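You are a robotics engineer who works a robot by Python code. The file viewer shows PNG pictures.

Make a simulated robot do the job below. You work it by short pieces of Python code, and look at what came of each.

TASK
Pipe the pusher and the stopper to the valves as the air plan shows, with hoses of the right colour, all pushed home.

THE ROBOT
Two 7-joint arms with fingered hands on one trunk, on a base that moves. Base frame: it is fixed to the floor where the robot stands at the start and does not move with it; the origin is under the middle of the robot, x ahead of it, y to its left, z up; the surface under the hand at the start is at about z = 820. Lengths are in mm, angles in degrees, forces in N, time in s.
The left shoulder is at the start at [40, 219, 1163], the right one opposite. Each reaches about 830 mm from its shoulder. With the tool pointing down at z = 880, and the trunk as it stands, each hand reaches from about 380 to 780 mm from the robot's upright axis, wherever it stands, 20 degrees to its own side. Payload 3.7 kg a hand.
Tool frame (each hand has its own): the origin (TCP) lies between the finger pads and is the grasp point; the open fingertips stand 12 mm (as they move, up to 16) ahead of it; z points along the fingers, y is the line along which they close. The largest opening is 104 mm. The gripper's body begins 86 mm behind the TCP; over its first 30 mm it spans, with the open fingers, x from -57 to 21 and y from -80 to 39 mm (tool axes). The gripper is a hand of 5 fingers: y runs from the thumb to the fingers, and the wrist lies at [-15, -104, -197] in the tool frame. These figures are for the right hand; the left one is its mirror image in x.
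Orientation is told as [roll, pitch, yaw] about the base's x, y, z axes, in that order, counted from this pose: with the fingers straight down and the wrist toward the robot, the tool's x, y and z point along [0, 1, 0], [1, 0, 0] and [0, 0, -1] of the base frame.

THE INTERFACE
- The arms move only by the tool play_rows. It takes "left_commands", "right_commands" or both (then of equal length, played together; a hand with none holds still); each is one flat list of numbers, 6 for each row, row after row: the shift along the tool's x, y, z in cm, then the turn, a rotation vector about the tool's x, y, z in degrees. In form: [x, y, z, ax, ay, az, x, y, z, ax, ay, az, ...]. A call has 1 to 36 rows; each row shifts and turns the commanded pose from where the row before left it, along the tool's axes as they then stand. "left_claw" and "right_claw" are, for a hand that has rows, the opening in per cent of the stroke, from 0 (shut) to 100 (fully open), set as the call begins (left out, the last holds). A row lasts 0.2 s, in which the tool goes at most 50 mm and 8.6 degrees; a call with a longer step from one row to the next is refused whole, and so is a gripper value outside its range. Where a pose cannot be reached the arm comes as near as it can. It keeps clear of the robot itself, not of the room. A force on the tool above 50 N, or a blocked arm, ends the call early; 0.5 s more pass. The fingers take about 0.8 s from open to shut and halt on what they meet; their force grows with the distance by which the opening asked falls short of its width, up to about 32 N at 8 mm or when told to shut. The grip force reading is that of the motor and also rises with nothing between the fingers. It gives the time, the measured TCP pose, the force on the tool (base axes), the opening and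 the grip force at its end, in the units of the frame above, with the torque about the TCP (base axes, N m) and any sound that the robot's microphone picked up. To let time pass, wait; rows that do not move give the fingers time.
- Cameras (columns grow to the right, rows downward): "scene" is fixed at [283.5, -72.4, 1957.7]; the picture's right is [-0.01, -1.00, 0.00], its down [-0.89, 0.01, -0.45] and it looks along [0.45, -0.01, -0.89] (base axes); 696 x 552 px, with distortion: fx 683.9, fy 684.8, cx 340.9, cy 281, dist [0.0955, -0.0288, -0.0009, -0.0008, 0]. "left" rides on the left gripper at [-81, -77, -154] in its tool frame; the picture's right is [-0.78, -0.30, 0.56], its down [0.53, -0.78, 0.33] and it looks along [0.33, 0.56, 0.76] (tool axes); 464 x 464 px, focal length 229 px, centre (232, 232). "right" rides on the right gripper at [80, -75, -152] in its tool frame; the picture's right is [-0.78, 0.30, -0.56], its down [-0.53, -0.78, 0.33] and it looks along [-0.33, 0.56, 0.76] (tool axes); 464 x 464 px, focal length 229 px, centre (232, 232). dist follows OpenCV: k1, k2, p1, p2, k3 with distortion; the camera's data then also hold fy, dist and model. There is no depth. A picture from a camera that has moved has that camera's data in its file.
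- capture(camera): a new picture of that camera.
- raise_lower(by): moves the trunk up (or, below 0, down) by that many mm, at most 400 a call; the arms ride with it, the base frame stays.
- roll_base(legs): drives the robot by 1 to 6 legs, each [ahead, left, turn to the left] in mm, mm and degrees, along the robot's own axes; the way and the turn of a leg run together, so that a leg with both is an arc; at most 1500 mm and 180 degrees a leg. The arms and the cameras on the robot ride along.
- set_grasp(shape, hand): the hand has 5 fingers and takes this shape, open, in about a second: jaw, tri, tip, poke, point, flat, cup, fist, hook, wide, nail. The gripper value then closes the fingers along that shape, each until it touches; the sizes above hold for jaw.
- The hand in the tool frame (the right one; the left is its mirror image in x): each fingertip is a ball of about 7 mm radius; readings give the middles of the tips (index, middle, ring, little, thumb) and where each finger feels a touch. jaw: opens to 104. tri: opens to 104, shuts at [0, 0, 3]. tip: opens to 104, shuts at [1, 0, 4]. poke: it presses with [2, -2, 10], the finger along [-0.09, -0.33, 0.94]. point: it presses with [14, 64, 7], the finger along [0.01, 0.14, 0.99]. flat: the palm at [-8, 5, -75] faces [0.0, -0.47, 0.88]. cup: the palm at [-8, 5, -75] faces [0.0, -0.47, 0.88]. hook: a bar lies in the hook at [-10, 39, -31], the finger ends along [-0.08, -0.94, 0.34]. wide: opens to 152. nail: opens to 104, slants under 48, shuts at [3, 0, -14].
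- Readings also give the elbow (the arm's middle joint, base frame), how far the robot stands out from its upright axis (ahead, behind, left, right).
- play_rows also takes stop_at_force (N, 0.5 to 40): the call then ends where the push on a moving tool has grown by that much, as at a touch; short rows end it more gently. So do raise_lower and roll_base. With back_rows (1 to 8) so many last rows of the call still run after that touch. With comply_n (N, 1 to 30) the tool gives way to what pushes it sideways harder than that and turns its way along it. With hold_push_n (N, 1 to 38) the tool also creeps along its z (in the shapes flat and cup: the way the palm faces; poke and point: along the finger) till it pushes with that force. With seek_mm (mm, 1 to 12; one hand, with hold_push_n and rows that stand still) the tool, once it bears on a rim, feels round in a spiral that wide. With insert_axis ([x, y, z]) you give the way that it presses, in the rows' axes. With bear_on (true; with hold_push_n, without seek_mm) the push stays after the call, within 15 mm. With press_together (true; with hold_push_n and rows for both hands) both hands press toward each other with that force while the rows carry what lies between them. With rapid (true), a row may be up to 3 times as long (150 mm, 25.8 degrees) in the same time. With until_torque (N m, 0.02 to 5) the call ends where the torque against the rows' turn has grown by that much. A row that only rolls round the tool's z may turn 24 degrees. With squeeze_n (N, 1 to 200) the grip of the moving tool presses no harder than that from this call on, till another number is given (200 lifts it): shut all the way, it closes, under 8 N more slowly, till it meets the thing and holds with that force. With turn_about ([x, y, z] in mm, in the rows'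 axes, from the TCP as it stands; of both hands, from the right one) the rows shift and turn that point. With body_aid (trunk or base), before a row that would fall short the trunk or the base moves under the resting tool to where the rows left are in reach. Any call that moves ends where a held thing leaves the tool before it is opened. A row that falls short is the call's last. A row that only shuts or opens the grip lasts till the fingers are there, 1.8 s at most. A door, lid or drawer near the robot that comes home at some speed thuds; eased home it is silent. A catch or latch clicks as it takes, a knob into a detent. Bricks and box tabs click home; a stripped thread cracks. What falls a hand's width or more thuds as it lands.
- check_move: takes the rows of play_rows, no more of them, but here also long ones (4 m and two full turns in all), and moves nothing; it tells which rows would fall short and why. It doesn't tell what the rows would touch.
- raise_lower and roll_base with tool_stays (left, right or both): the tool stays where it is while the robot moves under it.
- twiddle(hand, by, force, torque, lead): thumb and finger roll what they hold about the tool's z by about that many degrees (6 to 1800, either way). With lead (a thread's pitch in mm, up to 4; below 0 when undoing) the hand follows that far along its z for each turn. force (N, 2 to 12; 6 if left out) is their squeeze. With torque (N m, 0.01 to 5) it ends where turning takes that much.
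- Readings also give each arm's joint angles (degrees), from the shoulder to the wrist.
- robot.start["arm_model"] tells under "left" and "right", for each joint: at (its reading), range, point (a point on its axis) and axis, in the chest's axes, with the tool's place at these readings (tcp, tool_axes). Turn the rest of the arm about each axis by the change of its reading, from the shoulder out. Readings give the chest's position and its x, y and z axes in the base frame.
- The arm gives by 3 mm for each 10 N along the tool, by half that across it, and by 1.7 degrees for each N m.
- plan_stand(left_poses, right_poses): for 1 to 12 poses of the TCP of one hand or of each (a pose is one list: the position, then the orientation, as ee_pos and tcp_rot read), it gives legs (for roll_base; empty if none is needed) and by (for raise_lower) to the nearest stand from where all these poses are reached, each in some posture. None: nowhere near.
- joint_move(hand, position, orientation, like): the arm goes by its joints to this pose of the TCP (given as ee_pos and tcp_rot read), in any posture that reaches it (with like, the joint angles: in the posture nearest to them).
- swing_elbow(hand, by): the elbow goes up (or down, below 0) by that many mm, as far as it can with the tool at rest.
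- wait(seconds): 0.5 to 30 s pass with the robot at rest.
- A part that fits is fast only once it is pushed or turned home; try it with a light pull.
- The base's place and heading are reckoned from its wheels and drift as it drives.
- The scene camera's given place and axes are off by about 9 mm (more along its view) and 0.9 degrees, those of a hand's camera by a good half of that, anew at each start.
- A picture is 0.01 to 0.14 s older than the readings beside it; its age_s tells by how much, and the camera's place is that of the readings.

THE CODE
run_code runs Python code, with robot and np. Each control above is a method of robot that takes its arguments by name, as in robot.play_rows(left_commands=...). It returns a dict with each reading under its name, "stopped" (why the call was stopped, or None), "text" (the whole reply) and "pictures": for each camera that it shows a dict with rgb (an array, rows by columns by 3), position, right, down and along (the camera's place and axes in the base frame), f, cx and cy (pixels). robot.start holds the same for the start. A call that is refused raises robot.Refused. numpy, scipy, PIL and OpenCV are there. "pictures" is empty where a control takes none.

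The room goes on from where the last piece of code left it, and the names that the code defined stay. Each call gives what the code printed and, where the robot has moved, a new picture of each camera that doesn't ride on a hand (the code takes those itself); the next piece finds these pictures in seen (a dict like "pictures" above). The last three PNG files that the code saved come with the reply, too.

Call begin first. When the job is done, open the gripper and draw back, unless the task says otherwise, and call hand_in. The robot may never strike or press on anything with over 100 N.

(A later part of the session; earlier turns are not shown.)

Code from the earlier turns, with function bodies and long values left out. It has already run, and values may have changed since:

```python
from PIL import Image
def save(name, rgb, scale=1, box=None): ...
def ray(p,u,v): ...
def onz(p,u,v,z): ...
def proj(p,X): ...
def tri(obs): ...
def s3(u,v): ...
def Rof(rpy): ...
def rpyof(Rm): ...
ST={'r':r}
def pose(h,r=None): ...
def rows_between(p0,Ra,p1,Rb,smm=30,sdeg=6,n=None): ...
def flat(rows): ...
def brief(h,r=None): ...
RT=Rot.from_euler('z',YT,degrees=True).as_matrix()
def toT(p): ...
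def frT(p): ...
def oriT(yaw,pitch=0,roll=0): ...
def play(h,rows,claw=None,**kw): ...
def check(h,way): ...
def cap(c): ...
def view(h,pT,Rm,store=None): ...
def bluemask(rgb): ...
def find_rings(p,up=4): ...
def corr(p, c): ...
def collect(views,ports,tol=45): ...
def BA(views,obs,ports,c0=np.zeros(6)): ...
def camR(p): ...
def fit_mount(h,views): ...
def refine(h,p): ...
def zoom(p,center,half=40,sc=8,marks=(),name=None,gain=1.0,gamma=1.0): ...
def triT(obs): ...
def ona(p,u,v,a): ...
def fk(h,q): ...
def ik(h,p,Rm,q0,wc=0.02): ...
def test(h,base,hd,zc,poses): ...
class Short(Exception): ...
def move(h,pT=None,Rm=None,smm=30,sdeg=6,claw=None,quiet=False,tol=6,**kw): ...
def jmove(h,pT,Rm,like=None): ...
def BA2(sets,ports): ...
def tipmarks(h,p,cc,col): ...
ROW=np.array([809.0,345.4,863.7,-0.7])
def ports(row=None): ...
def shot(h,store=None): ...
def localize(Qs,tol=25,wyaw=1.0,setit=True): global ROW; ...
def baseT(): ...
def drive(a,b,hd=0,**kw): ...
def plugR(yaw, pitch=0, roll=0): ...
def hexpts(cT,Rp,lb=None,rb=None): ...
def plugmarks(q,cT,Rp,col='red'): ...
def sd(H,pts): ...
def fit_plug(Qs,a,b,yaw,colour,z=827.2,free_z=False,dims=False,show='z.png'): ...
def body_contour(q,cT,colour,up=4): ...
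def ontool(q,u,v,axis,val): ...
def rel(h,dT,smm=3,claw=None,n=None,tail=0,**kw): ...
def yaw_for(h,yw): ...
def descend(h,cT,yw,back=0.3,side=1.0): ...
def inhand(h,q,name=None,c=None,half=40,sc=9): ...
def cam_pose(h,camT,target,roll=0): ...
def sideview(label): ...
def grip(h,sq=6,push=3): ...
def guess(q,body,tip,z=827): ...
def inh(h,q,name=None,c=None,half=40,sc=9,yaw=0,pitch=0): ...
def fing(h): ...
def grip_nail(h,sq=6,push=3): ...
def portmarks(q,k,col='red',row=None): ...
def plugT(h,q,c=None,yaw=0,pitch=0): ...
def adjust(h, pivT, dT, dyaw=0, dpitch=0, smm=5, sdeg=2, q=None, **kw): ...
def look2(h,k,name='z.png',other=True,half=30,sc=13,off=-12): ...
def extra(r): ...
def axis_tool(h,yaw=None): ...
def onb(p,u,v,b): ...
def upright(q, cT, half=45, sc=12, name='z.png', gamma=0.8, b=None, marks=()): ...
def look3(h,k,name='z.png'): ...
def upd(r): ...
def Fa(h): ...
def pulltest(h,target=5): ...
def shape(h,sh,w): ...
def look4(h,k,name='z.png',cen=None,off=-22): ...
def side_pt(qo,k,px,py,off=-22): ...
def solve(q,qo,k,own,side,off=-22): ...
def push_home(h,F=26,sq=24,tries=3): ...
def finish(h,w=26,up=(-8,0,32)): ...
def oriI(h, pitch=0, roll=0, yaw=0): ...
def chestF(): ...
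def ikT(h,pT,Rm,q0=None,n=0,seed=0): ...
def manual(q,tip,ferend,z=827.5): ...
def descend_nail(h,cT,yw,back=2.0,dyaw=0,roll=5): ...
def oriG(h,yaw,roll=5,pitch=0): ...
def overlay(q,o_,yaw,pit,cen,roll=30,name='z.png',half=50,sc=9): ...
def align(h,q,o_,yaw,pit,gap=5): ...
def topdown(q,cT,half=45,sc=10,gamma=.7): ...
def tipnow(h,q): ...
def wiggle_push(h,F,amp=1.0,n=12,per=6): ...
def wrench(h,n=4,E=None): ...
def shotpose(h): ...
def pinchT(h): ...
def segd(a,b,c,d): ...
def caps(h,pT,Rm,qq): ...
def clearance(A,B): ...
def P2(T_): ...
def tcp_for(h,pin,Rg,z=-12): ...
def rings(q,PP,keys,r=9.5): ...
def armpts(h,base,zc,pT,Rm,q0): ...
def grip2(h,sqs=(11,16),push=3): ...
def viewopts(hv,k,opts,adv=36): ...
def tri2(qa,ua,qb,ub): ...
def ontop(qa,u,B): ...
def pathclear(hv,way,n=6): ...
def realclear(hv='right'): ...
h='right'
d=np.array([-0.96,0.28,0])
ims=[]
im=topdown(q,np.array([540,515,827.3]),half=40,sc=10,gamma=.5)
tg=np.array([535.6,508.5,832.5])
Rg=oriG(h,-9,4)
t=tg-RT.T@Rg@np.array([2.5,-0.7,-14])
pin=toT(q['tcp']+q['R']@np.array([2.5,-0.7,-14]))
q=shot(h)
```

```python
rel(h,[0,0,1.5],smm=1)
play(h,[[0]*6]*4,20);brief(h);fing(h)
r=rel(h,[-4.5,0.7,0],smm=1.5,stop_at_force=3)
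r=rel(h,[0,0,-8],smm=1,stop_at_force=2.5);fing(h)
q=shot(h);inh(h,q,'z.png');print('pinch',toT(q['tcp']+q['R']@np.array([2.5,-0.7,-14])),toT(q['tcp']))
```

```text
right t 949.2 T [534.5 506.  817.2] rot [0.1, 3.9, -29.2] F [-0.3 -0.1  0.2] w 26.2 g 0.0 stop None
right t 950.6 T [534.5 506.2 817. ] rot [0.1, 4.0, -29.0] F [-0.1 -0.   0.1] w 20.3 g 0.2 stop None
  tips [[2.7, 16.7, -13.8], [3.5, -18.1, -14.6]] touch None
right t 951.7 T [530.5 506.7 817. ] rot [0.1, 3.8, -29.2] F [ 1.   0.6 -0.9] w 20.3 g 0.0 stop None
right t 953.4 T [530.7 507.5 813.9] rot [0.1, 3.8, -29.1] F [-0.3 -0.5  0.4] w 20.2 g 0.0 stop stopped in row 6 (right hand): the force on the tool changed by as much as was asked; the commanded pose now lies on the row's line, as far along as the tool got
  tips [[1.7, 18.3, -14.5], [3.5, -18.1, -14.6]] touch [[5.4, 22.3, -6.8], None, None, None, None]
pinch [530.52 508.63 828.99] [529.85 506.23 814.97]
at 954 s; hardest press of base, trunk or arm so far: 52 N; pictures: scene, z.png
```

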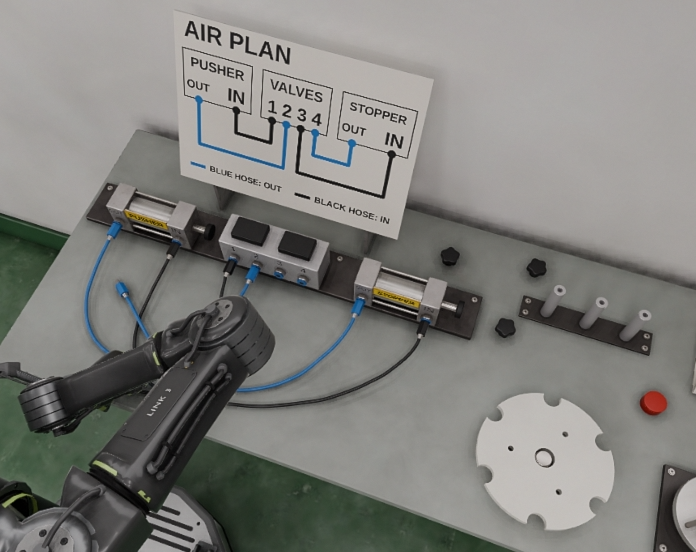

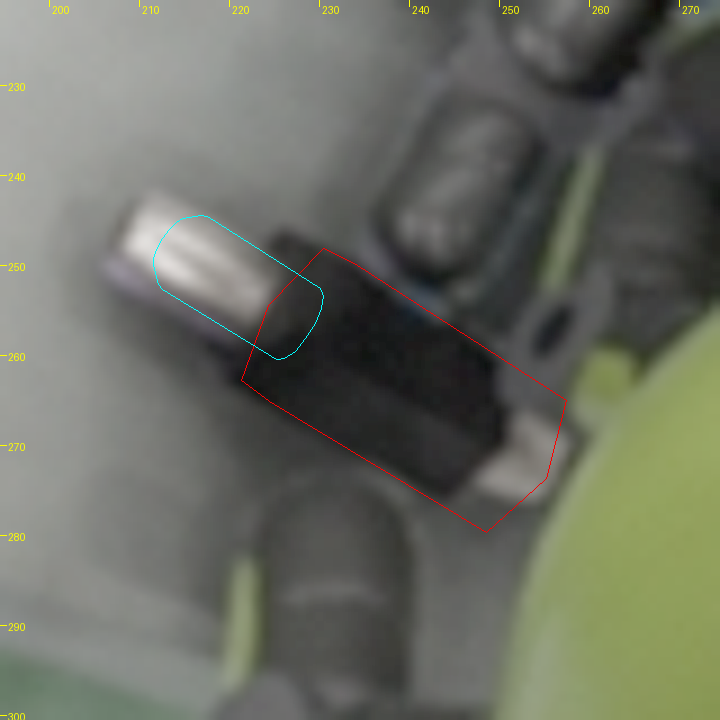

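```python
rel(h,[0,0,1.2],smm=1)
rel(h,[-0.2,-1.5,0],smm=1,tail=1)
r=rel(h,[0,0,-4],smm=1,stop_at_force=2.5);fing(h)
q=grip2(h)
```

```text
right t 954.5 T [530.  506.5 815.1] rot [0.1, 4.0, -29.3] F [-0.3 -0.  -0.8] w 20.2 g 0.1 stop None
right t 955.2 T [530.5 505.5 816. ] rot [0.1, 4.0, -29.2] F [-0.5 -0.1  0.3] w 20.2 g 0.0 stop None
right t 956.5 T [529.3 505.  815.5] rot [0.2, 3.9, -29.1] F [-0.7  0.3  1.6] w 20.5 g 0.0 stop stopped in row 4 (right hand): the force on the tool changed by as much as was asked; the commanded pose now lies on the row's line, as far along as the tool got
  tips [[1.9, 17.8, -13.3], [3.5, -18.1, -14.6]] touch [[4.5, 21.5, -7.3], None, None, None, None]
right t 959.0 T [528.7 504.2 814.8] rot [0.3, 3.9, -29.1] F [-0.9 -0.1  3.2] w 12.3 g 6.1 stop None
  tips [[3.5, 11.6, -13.7], [2.8, -14.7, -15.1]] touch [[4.2, 9.5, -13.9], None, None, None, [2.4, -8.4, -14.1]]
right t 960.1 T [529.4 505.  818.4] rot [0.1, 4.0, -29.1] F [-0.3 -0.3 -0. ] w 11.5 g 6.3 stop None
  tips [[3.5, 11.6, -13.7], [2.8, -14.7, -15.1]] touch [[2.9, 7.7, -15.4], None, None, None, [3.0, -8.5, -14.1]]
right t 962.4 T [529.5 505.1 818.4] rot [0.1, 4.0, -29.2] F [-0.   0.  -0.5] w 10.1 g 10.8 stop None
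  tips [[3.0, 10.4, -14.8], [2.8, -14.7, -15.1]] touch [[2.7, 7.4, -15.3], None, None, None, [2.6, -8.8, -14.0]]
right t 964.2 T [529.5 505.1 818.4] rot [0.1, 4.0, -29.2] F [ 0.   0.1 -0.2] w 9.6 g 15.6 stop None
  tips [[3.0, 10.4, -14.8], [2.8, -13.1, -15.5]] touch [[2.7, 7.0, -14.6], None, None, None, [3.2, -9.2, -13.2]]
at 964 s; hardest press of base, trunk or arm so far: 52 N; pictures: scene, z.png
```

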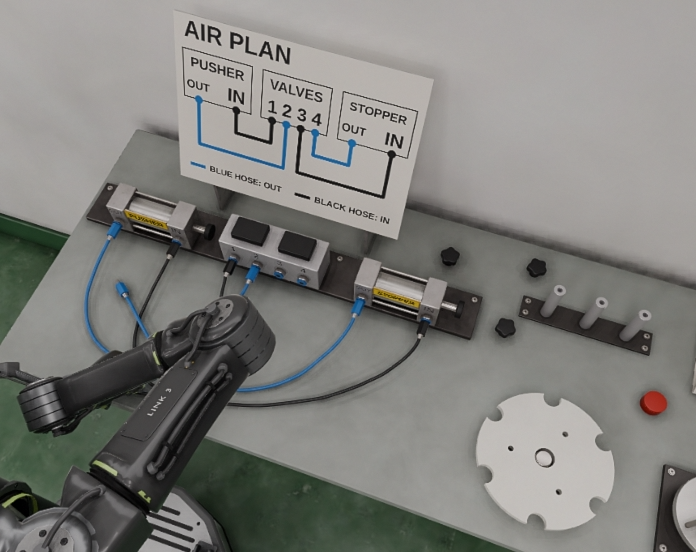

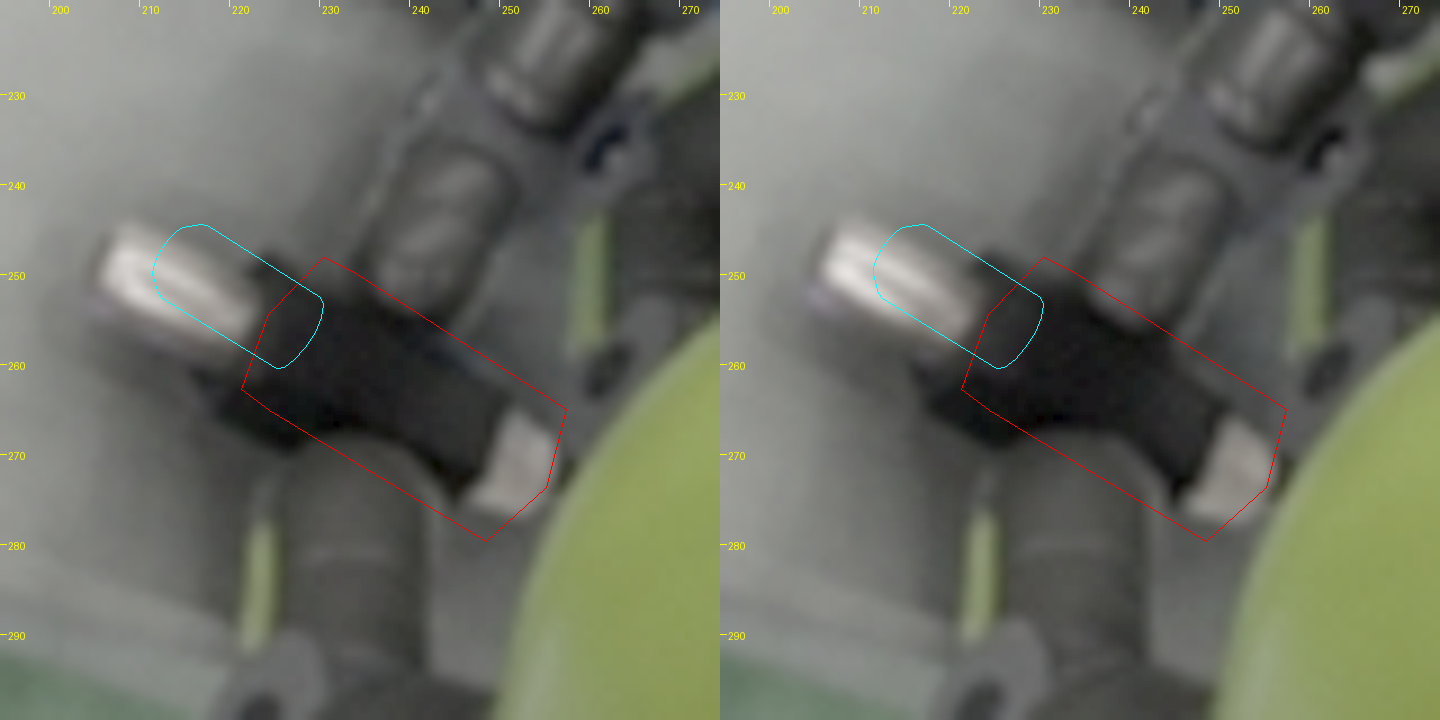

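```python
move(h,[540,498,895],oriG(h,-14,4),smm=8);fing(h)
move(h,[630,415,905],oriG(h,-50,6),smm=8,sdeg=3);fing(h)
move(h,[700,335,885],oriG(h,-82,12),smm=8,sdeg=3);fing(h)
q=shot(h);inh(h,q,'z.png');save('l.png',q['rgb'],2);print(ST['r']['right_joint angles'])
```

```text
right t 966.6 T [540.5 498.  896. ] rot [-0.1, 3.9, -33.9] F [ 0.5 -0.6 -0.1] w 9.5 g 16.0 stop None
  tips [[3.0, 10.4, -14.8], [2.8, -13.1, -15.5]] touch [[3.0, 7.5, -13.5], None, None, None, [1.8, -9.6, -14.2]]
right t 970.3 T [630.  414.9 904.1] rot [-0.3, 6.1, -70.2] F [ 0.4 -0.8 -0.3] w 9.5 g 16.2 stop None
  tips [[3.0, 10.4, -14.8], [2.8, -13.1, -15.5]] touch [[3.3, 6.3, -13.6], None, None, None, [2.3, -7.5, -13.5]]
right t 973.6 T [700.5 336.1 885.6] rot [0.3, 12.2, -102.1] F [ 0.1 -0.3  0.1] w 9.1 g 15.9 stop None
  tips [[3.0, 10.4, -14.8], [2.8, -13.1, -15.5]] touch [[2.1, 7.0, -12.9], None, None, None, [3.0, -8.5, -14.2]]
[87.9, 36.7, -103.1, 99.4, -108.4, 96.5, -33.8]
at 974 s; hardest press of base, trunk or arm so far: 52 N; pictures: scene, z.png, l.png
```

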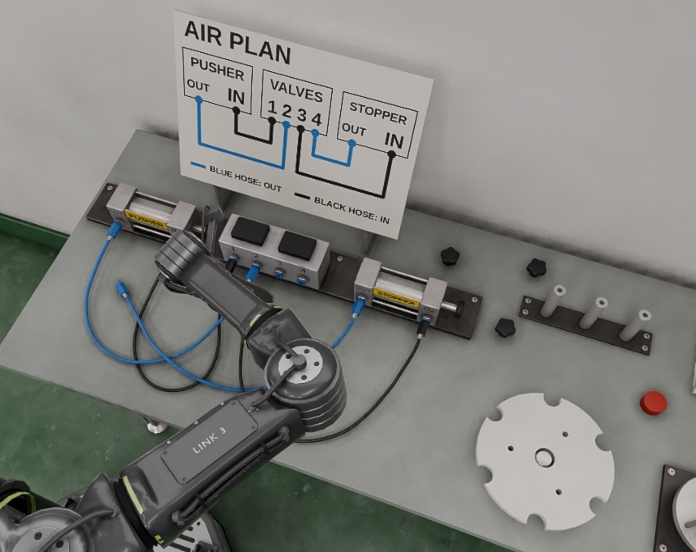

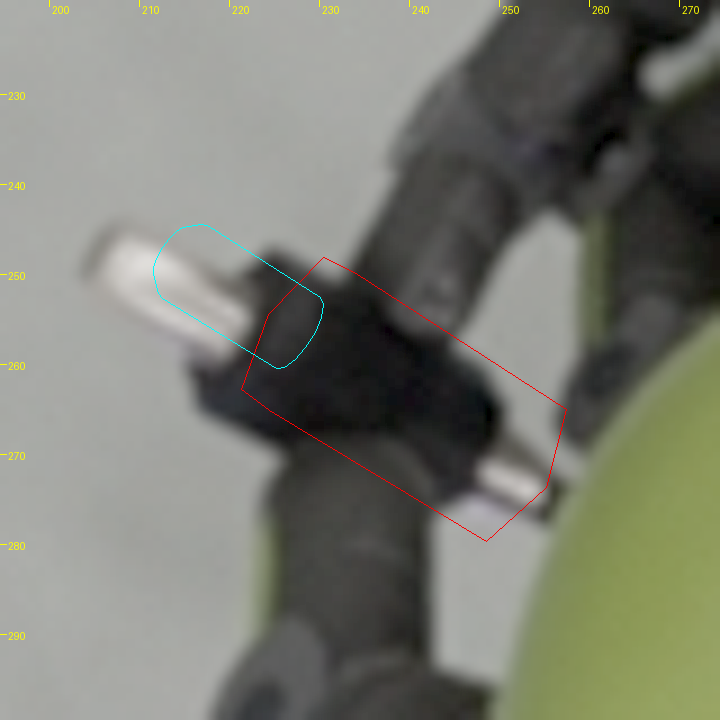

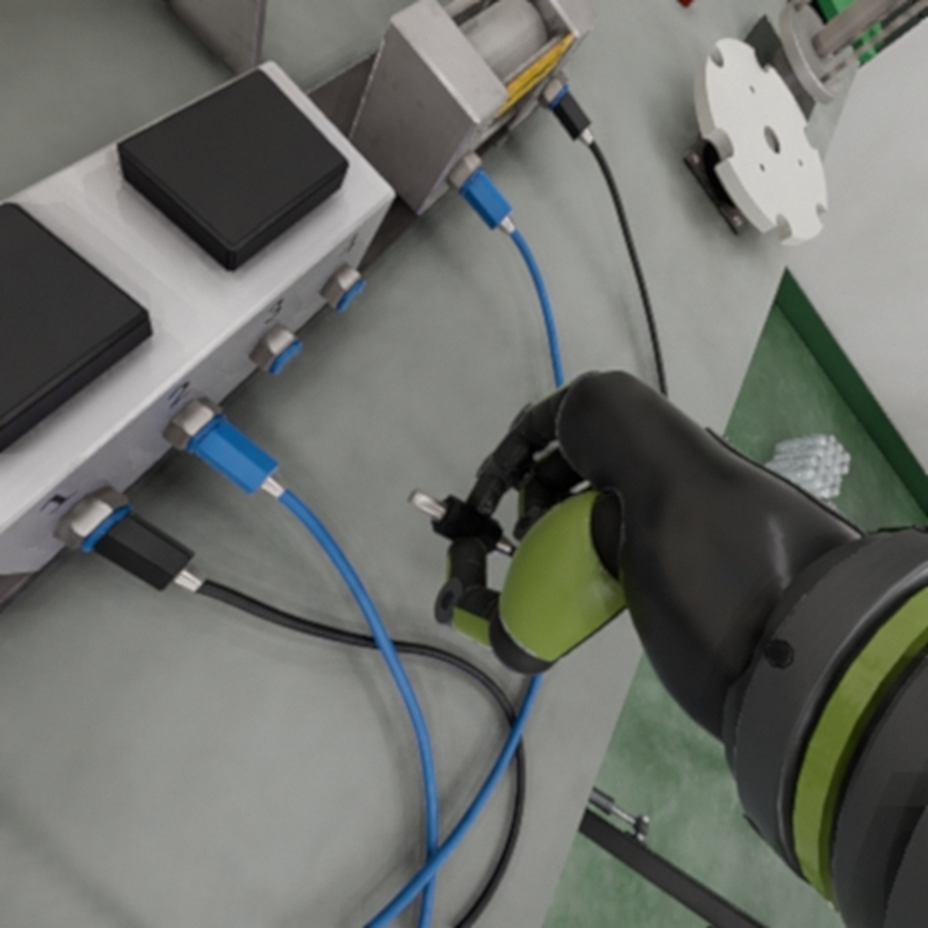

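```python
k='3';X=toT(onz(q,144,178.5,863.8));print(X,ports()[k],toT(onz(q,176,148,863.8)),ports()['4'])
ROW[0]+=X[0]-ports()[k][0];ROW[1]+=X[1]-ports()[k][1]
P_=ports()[k];Rg=oriG(h,-90.5,17,2)
move(h,tcp_for(h,P_+[-75,0,6],Rg,-14),Rg,smm=8,sdeg=3)
move(h,tcp_for(h,P_+[-49,0,0],Rg,-14),Rg,smm=6,stop_at_force=3);fing(h)
q=shot(h);save('l.png',q['rgb'],2)
print(ST['r']['left_joint angles'],toT(ST['r']['left_ee_pos']))
viewopts('left',k,[([770,620,970],[640,316,940],ro) for ro in (60,90,120,140,160)]+[([770,600,970],[700,316,900],ro) for ro in (60,90,120,140)])
```

```text
[804.74 315.39 863.8 ] [805.08 317.49 863.7 ] [804.18 270.57 863.8 ] [804.69 272.49 863.7 ]
right t 975.8 T [724.7 316.8 856.8] rot [-1.8, 17.0, -110.8] F [-0.8 -0.3 -0.1] w 9.1 g 16.1 stop None
right t 977.4 T [753.7 319.  848.9] rot [-2.5, 16.7, -111.0] F [-0.1  0.2 -0.5] w 9.1 g 16.1 stop None
  tips [[3.0, 10.4, -14.8], [2.8, -13.1, -15.5]] touch [[2.3, 6.2, -12.7], None, None, None, [3.0, -8.9, -14.8]]
[100.3, 91.4, -93.1, 133.1, 69.0, -68.7, 45.9] [ 613.83  884.7  1018.7 ]
[770, 620, 970] no ik
[770, 620, 970] [640, 316, 940] 90 tcp [728. 435. 954.] m 23 [ 78.   0. -91.  33. -26.  89.  26.] elbow [ 574.  744. 1120.] clear 26 31 px [300. 358.] depth 275 low [1065, 1017, 964, 949, 940, 946]
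[770, 620, 970] [640, 316, 940] 120 tcp [723. 435. 971.] m 38 [ 78.  15. -91.  63. -32.  66.   7.] elbow [ 569.  827. 1124.] clear 38 44 px [354. 307.] depth 275 low [1069, 1034, 970, 949, 967, 945]
[770, 620, 970] [640, 316, 940] 140 tcp [715. 438. 979.] m 2 [ 78.  22. -92.  76. 147. -53. 170.] elbow [ 559.  863. 1123.] clear 48 50 px [373. 261.] depth 275 low [1068, 1029, 965, 944, 981, 945]
[770, 620, 970] [640, 316, 940] 160 tcp [706. 441. 985.] m 15 [ 69.  27. -83.  84. 136. -47. 157.] elbow [ 538.  888. 1085.] clear 54 54 px [374. 211.] depth 275 low [1030, 1011, 953, 936, 990, 944]
[770, 600, 970] no ik
[770, 600, 970] [700, 316, 900] 90 tcp [759. 415. 927.] m 19 [ 78.  -4. -91.  27. -33.  80.  32.] elbow [ 572.  718. 1120.] clear 2 7 px [265. 314.] depth 285 low [1065, 1017, 947, 921, 918, 945]
[770, 600, 970] [700, 316, 900] 120 tcp [754. 412. 944.] m 32 [  87.    9. -107.   61.  -22.   52.    9.] elbow [ 580.  795. 1163.] clear 9 17 px [301. 286.] depth 285 low [1108, 1033, 953, 921, 944, 944]
[770, 600, 970] [700, 316, 900] 140 tcp [746. 412. 952.] m 0 [  88.   15. -110.   74.  157.  -38.  172.] elbow [ 576.  825. 1172.] clear 17 27 px [316. 259.] depth 285 low [1117, 1029, 948, 916, 958, 944]
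at 978 s; hardest press of base, trunk or arm so far: 52 N; pictures: scene, l.png
```

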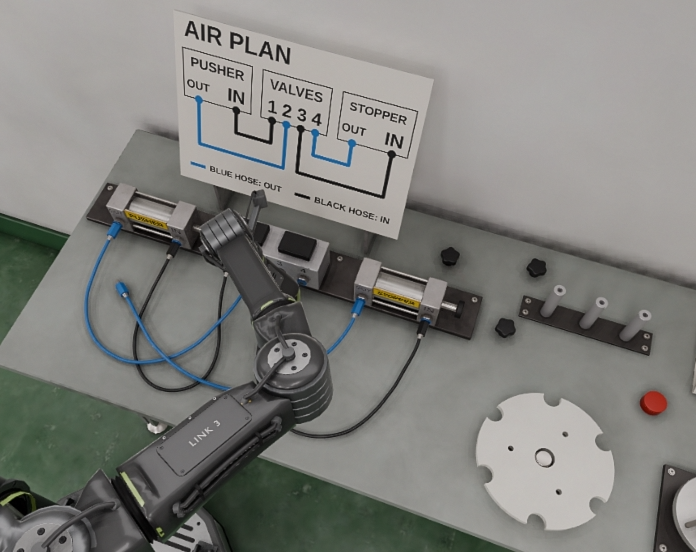

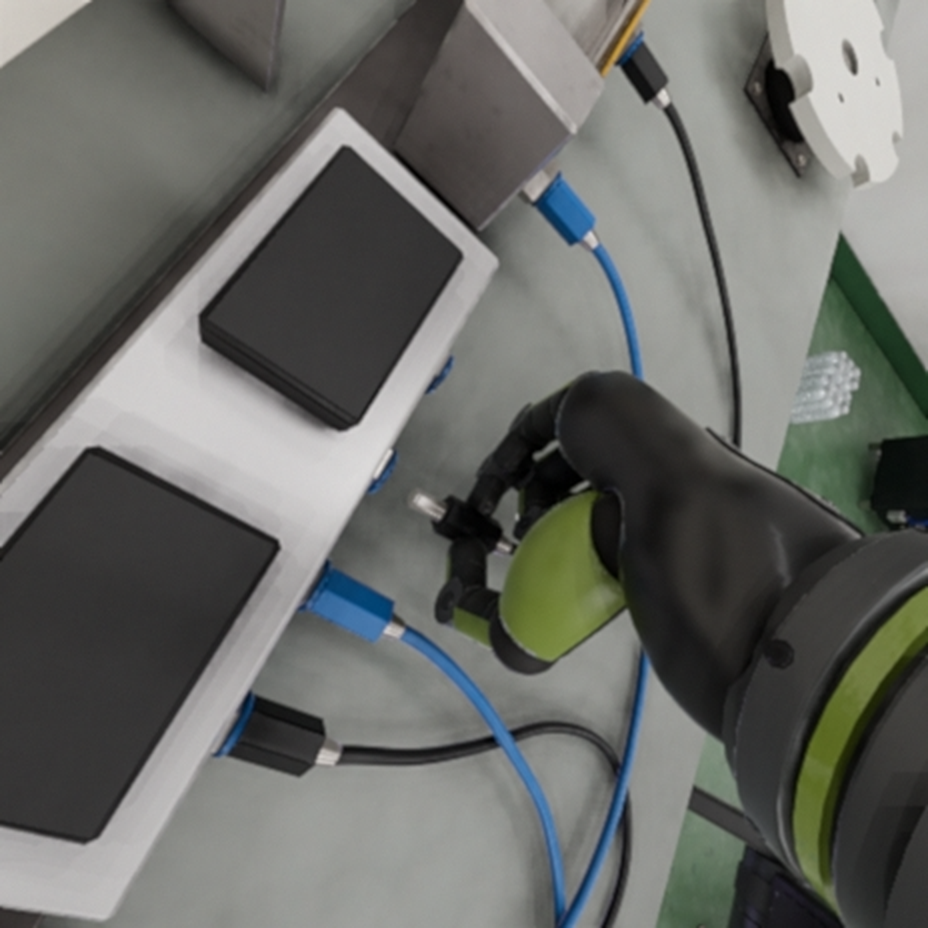

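```python
VP5,VR5=cam_pose('left',np.array([770,620,972.]),[640,316,942],120)
pre=VP5+[-70,150,70]
def simj(hh,q1,q0=None):
    ho='left' if hh=='right' else 'right'
    pl,Rl=pose(ho);A0=caps(ho,toT(pl),Rl,np.array(ST['r'][ho+'_joint angles']))
    q0=np.array(ST['r'][hh+'_joint angles']) if q0 is None else q0;o,Rb=chestF()
    for t in np.linspace(0,1,9):
        qq=q0+(q1-q0)*t;p_,R_,pts=fk(hh,qq);pT=toT(o+Rb@p_);B=caps(hh,pT,Rb@R_,qq)
        print(round(t,2),np.round(pT),'max a',round(max(max(a[0],b[0])+r for a,b,r in B)),'min z',round(min(min(a[2],b[2])-r for a,b,r in B)),'other',round(clearance(A0,B)))
s=ikT('left',pre,VR5,[78,30,-91,90,-32,66,7]);qpre=s[0][1];print(pre,s[0])
simj('left',qpre)
```

```text
[ 652.87  585.48 1042.59] (np.float64(43.864401013679625), array([ 77.84,  46.18, -79.54,  94.58, -35.21,  71.14,  17.1 ]), array([ 494.89,  977.24, 1141.59]))
0.0 [ 611.  885. 1020.] max a 676 min z 1010 other 328
0.12 [ 695.  862. 1062.] max a 752 min z 1052 other 328
0.25 [ 753.  821. 1111.] max a 798 min z 1090 other 328
0.38 [ 781.  766. 1153.] max a 813 min z 1124 other 328
0.5 [ 781.  705. 1177.] max a 800 min z 1112 other 275
0.62 [ 759.  648. 1175.] max a 774 min z 1087 other 221
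0.75 [ 724.  606. 1148.] max a 752 min z 1062 other 179
0.88 [ 686.  584. 1101.] max a 740 min z 1038 other 163
1.0 [ 653.  585. 1043.] max a 758 min z 1017 other 182
at 978 s; hardest press of base, trunk or arm so far: 52 N; pictures: none, as the robot has not moved
```

```python
jmove('left',pre,VR5,qpre)
c,ob=pathclear('left',[(VP5,VR5)])
assert min(c)>20
r=move('left',VP5,VR5,smm=10,stop_at_force=3);print(ST['r']['left_joint angles'])
q,qo=look4('right',k);save('l.png',qo['rgb'],2)
```

```text
left t 981.6 T [ 653.2  585.1 1042.6] rot [67.2, 10.6, 170.4] F [ 0.4 -0.8  0.7] w 27.2 g 0.1 stop None
   joints [80.4, 47.1, -82.3, 95.8, -33.1, 69.9, 16.1]
clear [156, 130, 106, 83, 60, 38] spindle [931, 906, 881, 856, 832, 807] last elbow [ 566.  828. 1099.]
left t 989.8 T [722.3 435.1 973.1] rot [67.2, 10.6, 170.4] F [-0.   0.9 -0.1] w 27.2 g 0.1 stop None
[75.7, 16.8, -84.4, 65.6, -37.8, 67.0, 10.8]
right t 990.3 T [754.  318.5 847.1] rot [-2.4, 16.7, -111.6] F [-0.  -0.1 -0.3] w 9.4 g 16.2 stop None
  tips [[3.0, 10.4, -14.8], [2.8, -13.1, -15.5]] touch [[2.0, 7.6, -13.7], None, None, None, [2.7, -7.8, -14.2]]
at 990 s; hardest press of base, trunk or arm so far: 52 N; pictures: scene, z.png, l.png
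```

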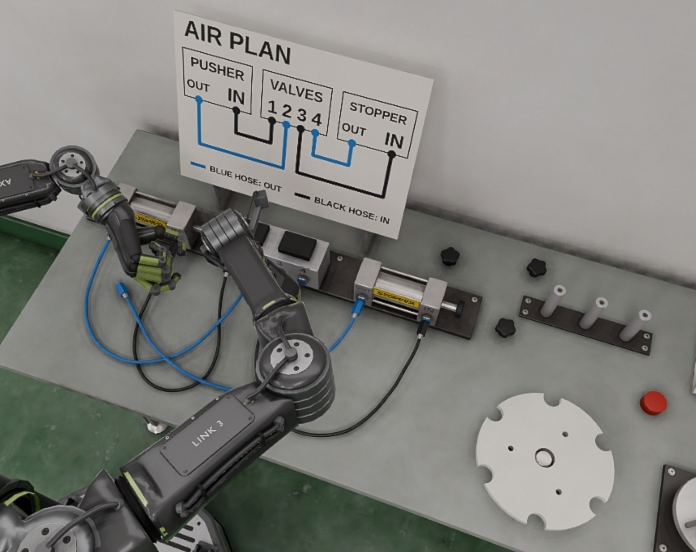

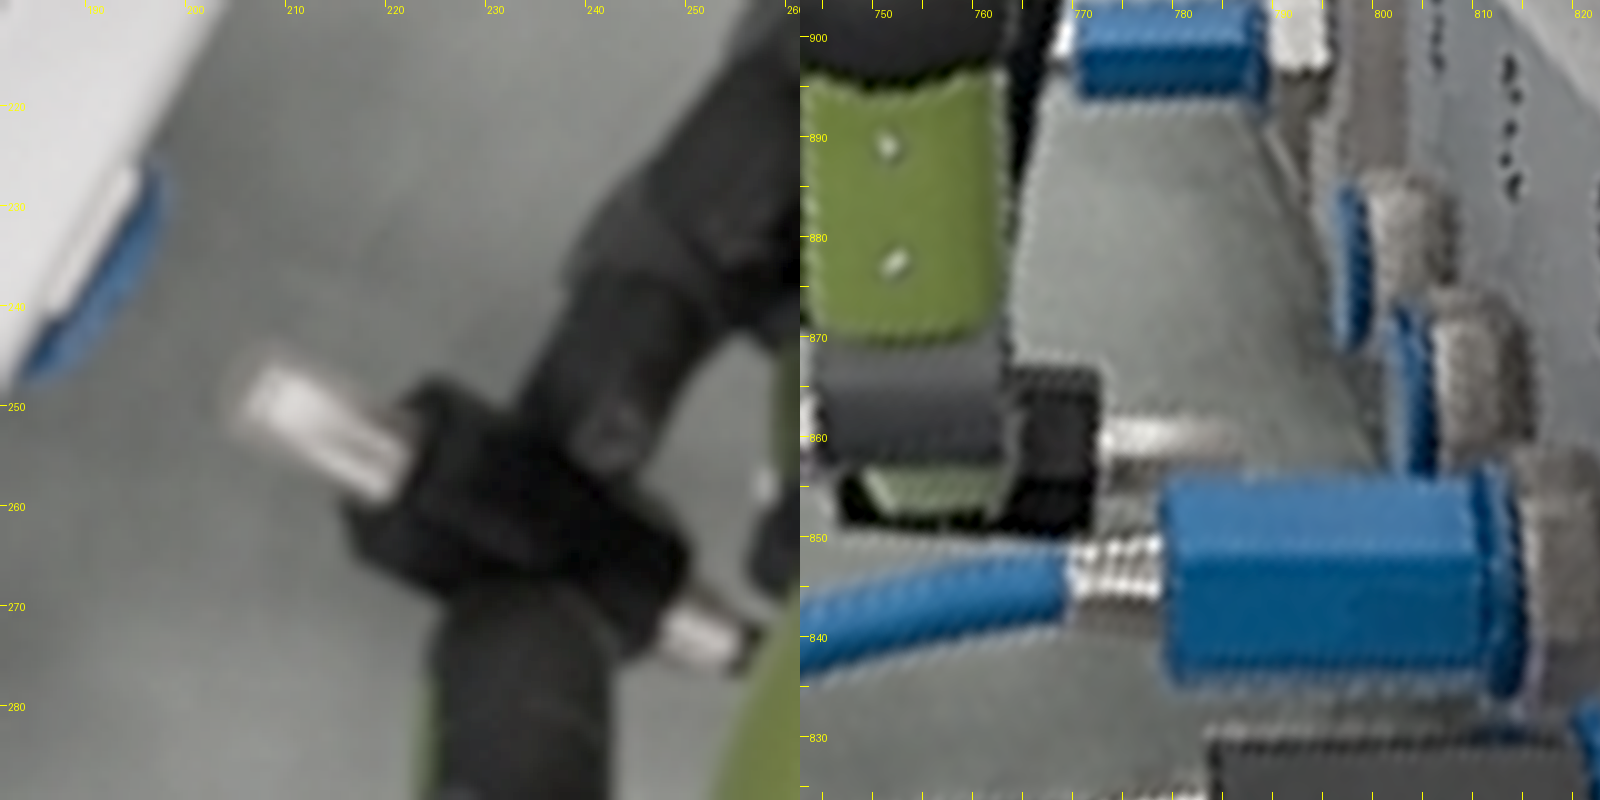

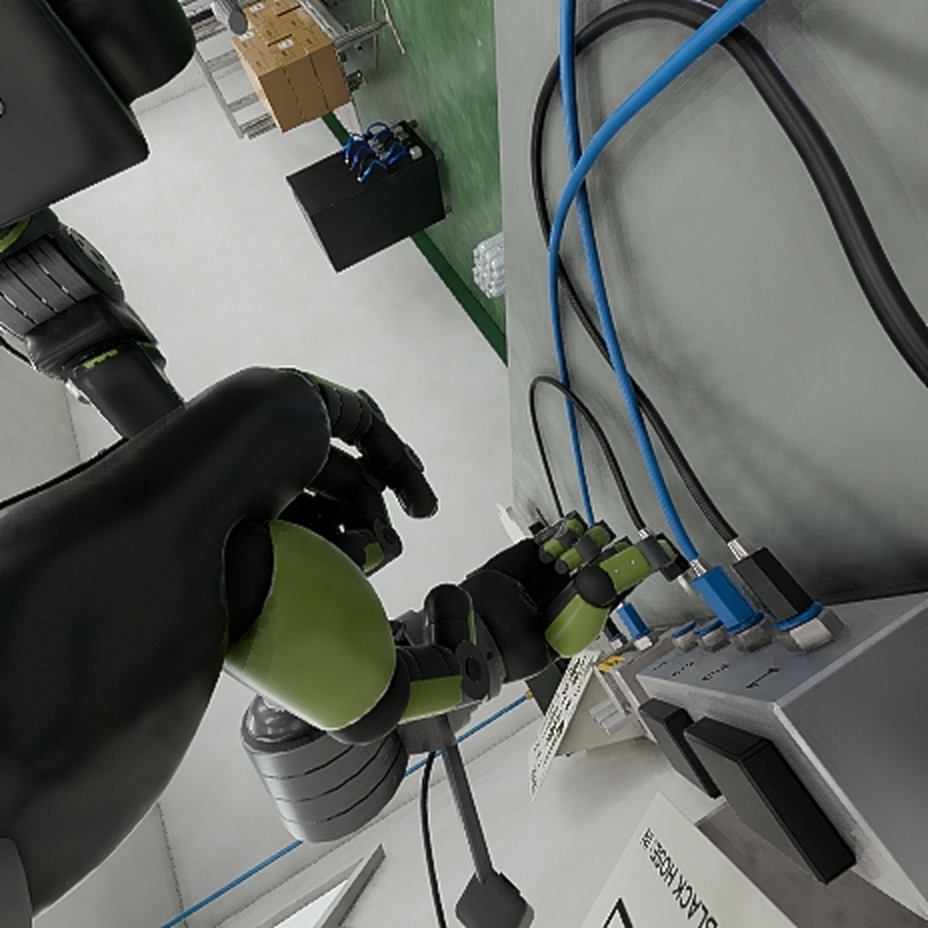

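```python
own=dict(tip=(206,248),root=(220.6,256.3),fer=(255,274.6),port=(190.6,236.6))
o_,yaw,pit=solve(q,qo,k,own=own,side=dict(tip=(1236,452),root=(1100,449),fer=(770,443),port=(1396,402)))
for n in ('tip','port'): o_[n]=toT(onz(q,*own[n],o_[n][2]))
a=overlay(q,o_,yaw,pit,(222,252),roll=30+17,name=None,half=44,sc=9)
b=upright(qo,ports()[k]+[-40,0,0],half=44,sc=9,name=None)
Image.fromarray(np.hstack([a,b])).save('z.png')
```

```text
tip [786.17 317.15 859.14] a(own)-a(side) 1.7
root [772.67 316.77 859.3 ] a(own)-a(side) 1.3
fer [739.66 314.72 859.16] a(own)-a(side) -2.0
port [802.1  316.95 864.04] a(own)-a(side) 2.0
yaw 3.0 pitch -0.0 port-tip [15.93 -0.21  4.9 ] model port [804.74 315.39 863.7 ]
at 990 s; hardest press of base, trunk or arm so far: 52 N; pictures: z.png
```

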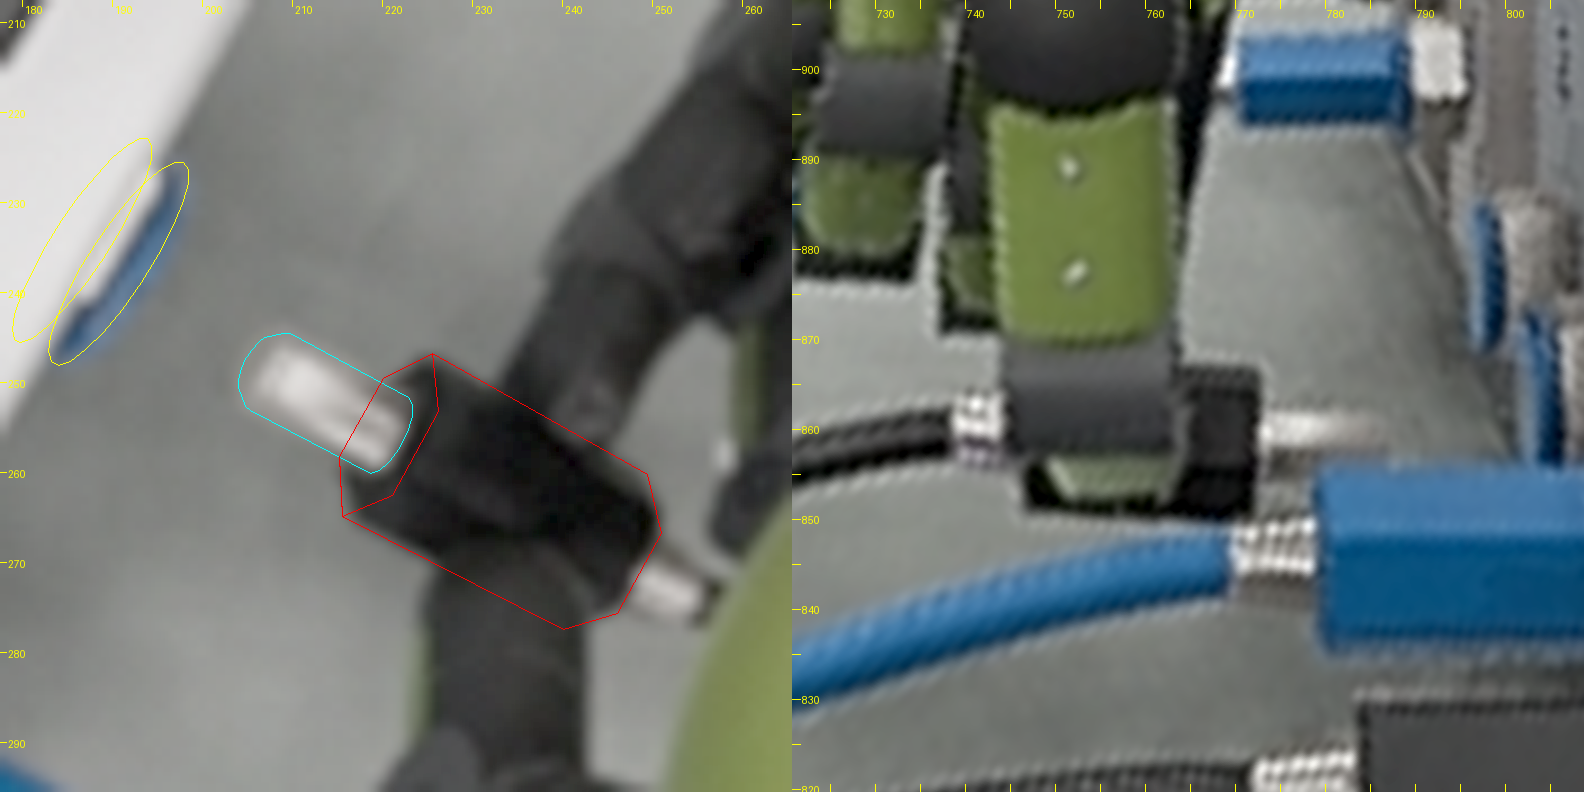

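```python
align(h,q,o_,yaw,pit,gap=6)
q,qo=look4(h,k);e=tipnow(h,q)
```

```text
right t 992.1 T [763.4 320.5 854.4] rot [-2.2, 17.3, -114.9] F [ 0.7  0.1 -1.5] w 9.4 g 16.3 stop None
right t 992.6 T [763.3 320.6 853.9] rot [-2.2, 17.3, -114.9] F [-0.   0.2 -0.3] w 9.4 g 15.7 stop None
  tips [[3.0, 10.4, -14.8], [2.8, -13.1, -15.5]] touch [[1.5, 8.1, -13.1], None, None, None, [2.4, -8.2, -13.9]]
   tip-port [-5.06  0.22  2.34]
at 993 s; hardest press of base, trunk or arm so far: 52 N; pictures: scene, z.png
```

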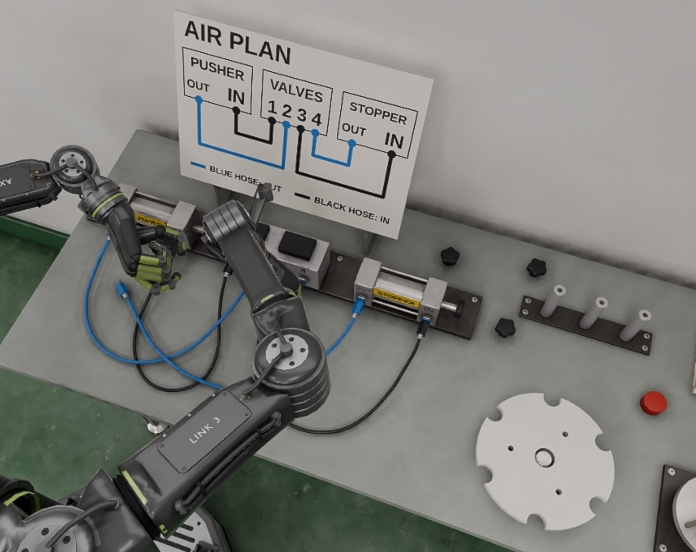

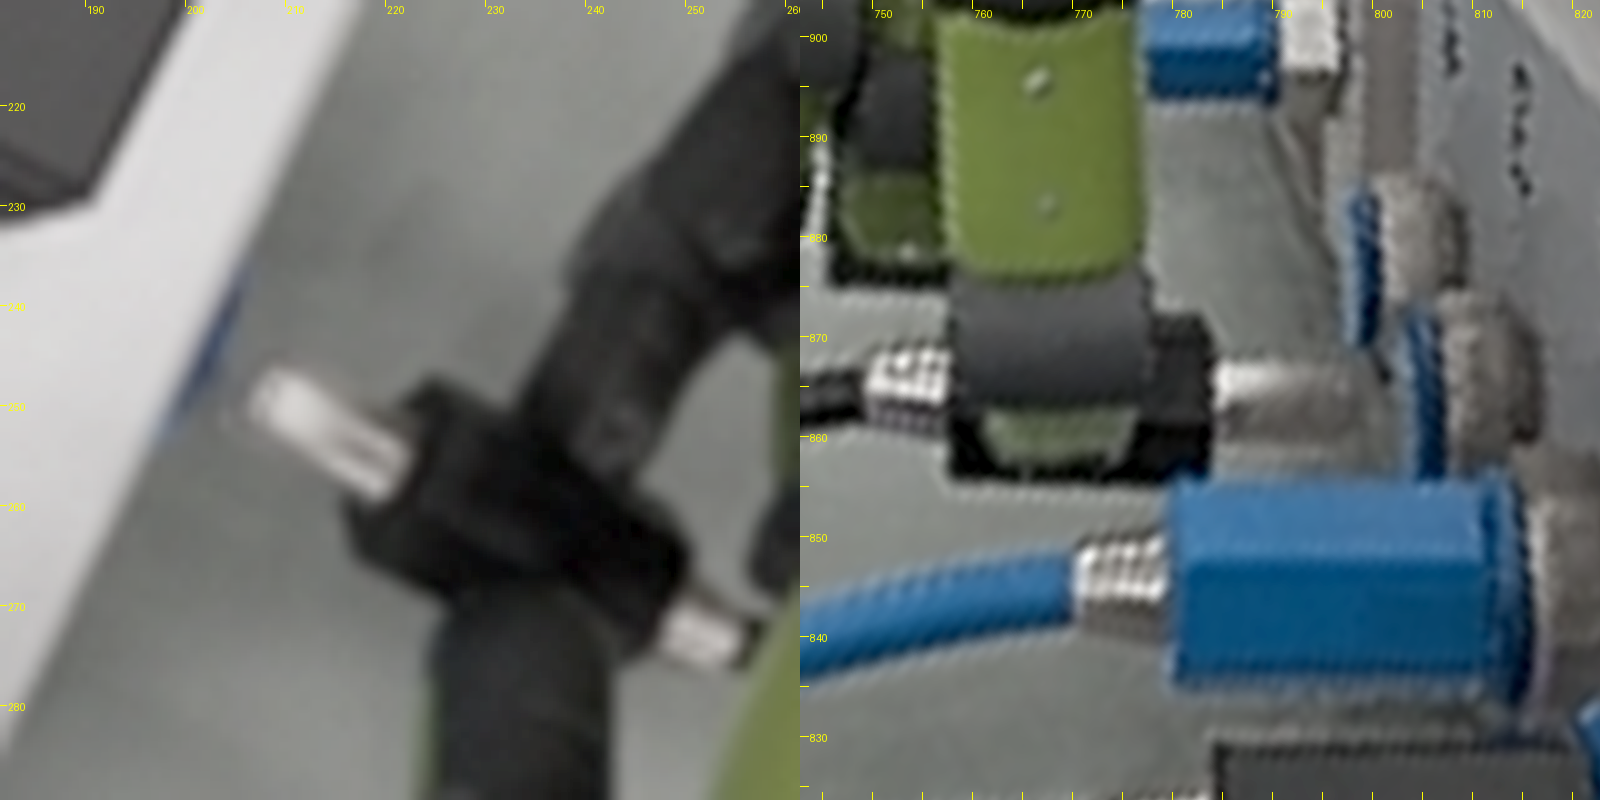

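```python
rel(h,[0,0,-0.4],smm=1)
r=rel(h,[16,-0.1,0],smm=1,stop_at_force=5)
q,qo=look4(h,k);e=tipnow(h,q);wrench(h,2)
```

```text
right t 993.0 T [764.6 320.4 853.4] rot [-2.2, 17.3, -114.9] F [-0.2  0.3 -0.2] w 9.4 g 16.0 stop None
right t 996.7 T [774.4 320.6 852. ] rot [-2.2, 17.3, -114.9] F [-2.6 -0.3 -0.3] w 9.4 g 16.0 stop stopped in row 16 (right hand): the force on the tool changed by as much as was asked; the commanded pose now lies on the row's line, as far along as the tool got
right t 997.2 T [774.4 320.6 852.2] rot [-2.2, 17.3, -114.9] F [-2.9 -0.3 -0.1] w 9.1 g 16.0 stop None
  tips [[3.0, 10.4, -14.8], [2.0, -12.6, -15.2]] touch [[2.0, 6.6, -12.9], None, None, None, [2.4, -7.9, -13.5]]
   tip-port [4.49 0.92 0.83]
  F [-3.25 -0.81  0.33] T_tcp [ 0.04 -0.05 -0.04] M at stem [ 0.03 -0.   -0.  ] arm [30.84 -3.71 12.02]
at 998 s; hardest press of base, trunk or arm so far: 52 N; pictures: scene, z.png
```

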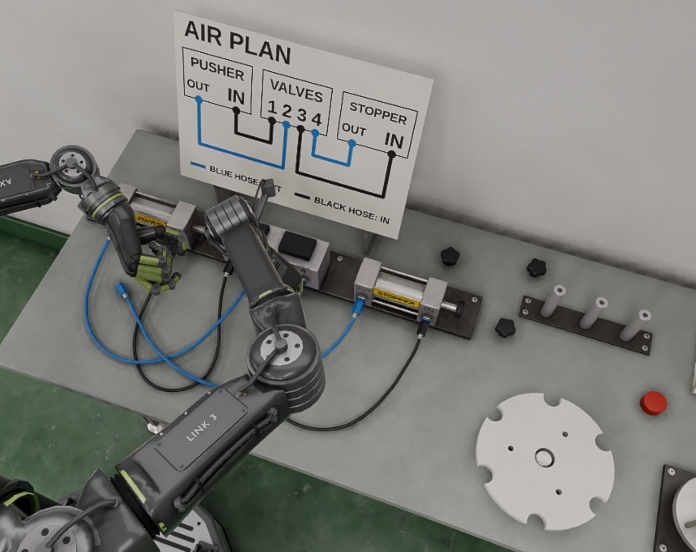

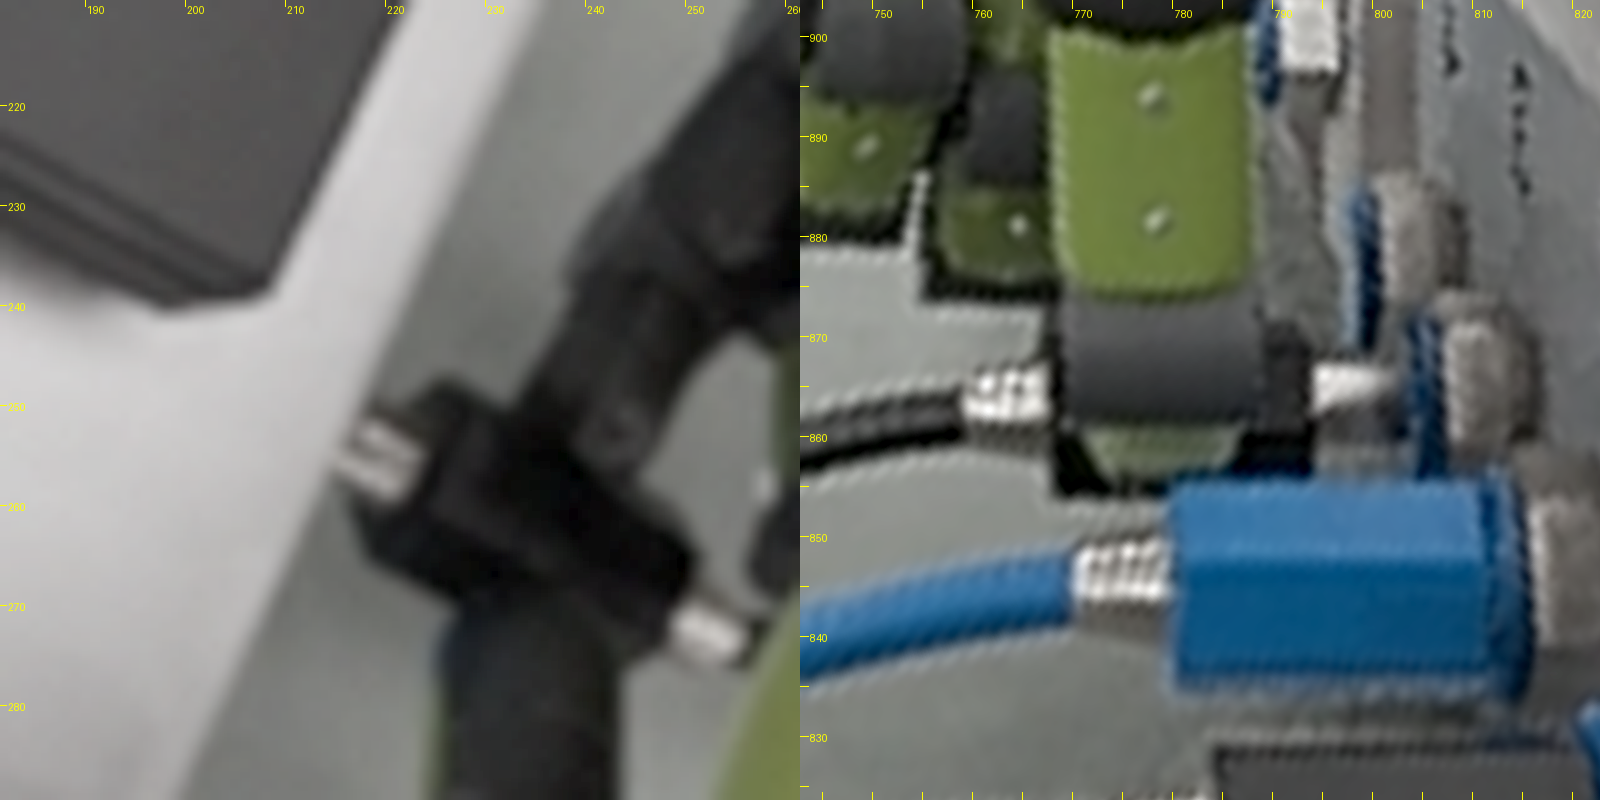

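```python
rel(h,[0,-0.4,0.4],smm=1,tail=1)
play(h,[[0]*6]*2,0,squeeze_n=20)
r=play(h,[[0]*6]*8,hold_push_n=12,insert_axis=axis_tool(h));brief(h);fing(h)
q=shot(h);e=tipnow(h,q);wrench(h,2)
if e[0]>8:
    ok=push_home(h,F=26,sq=24,tries=2);print('home',ok)
q,qo=look4(h,k);e=tipnow(h,q)
```

```text
right t 998.7 T [774.4 320.6 852.2] rot [-2.2, 17.2, -114.9] F [-3.4 -0.1  0.2] w 9.1 g 16.8 stop None
right t 1001.0 T [779.9 320.3 851. ] rot [-2.3, 17.2, -115.0] F [-6.9 -0.5  0.2] w 9.1 g 20.4 stop None
  tips [[4.4, 10.8, -13.9], [1.2, -13.5, -14.8]] touch [[2.9, 6.8, -12.9], None, None, None, [1.7, -7.7, -13.8]]
   tip-port [9.65 0.47 1.15]
  F [-10.76  -0.8    0.34] T_tcp [ 0.03 -0.18 -0.07] M at stem [ 0.02 -0.04 -0.01] arm [25.73 -3.61 11.45]
   HEARD>> snap
right t 1005.4 T [790.4 321.1 851.1] rot [-2.5, 17.0, -115.3] F [-17.8  -0.    1.3] w 8.8 g 23.9 stop None
  tips [[2.4, 10.8, -12.5], [-3.1, -11.8, -14.7]] touch [[3.3, 7.3, -14.2], None, None, None, [-1.9, -6.4, -14.4]]
home True
right t 1005.9 T [790.5 321.1 851.1] rot [-2.5, 17.0, -115.3] F [-23.1   0.8   1.8] w 8.8 g 23.9 stop None
  tips [[2.4, 10.8, -12.5], [-3.1, -11.8, -14.7]] touch [[3.4, 8.3, -14.4], None, None, None, [-2.3, -6.6, -15.5]]
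   tip-port [21.76  0.6  -1.16]
at 1006 s; hardest press of base, trunk or arm so far: 52 N; pictures: scene, z.png
```

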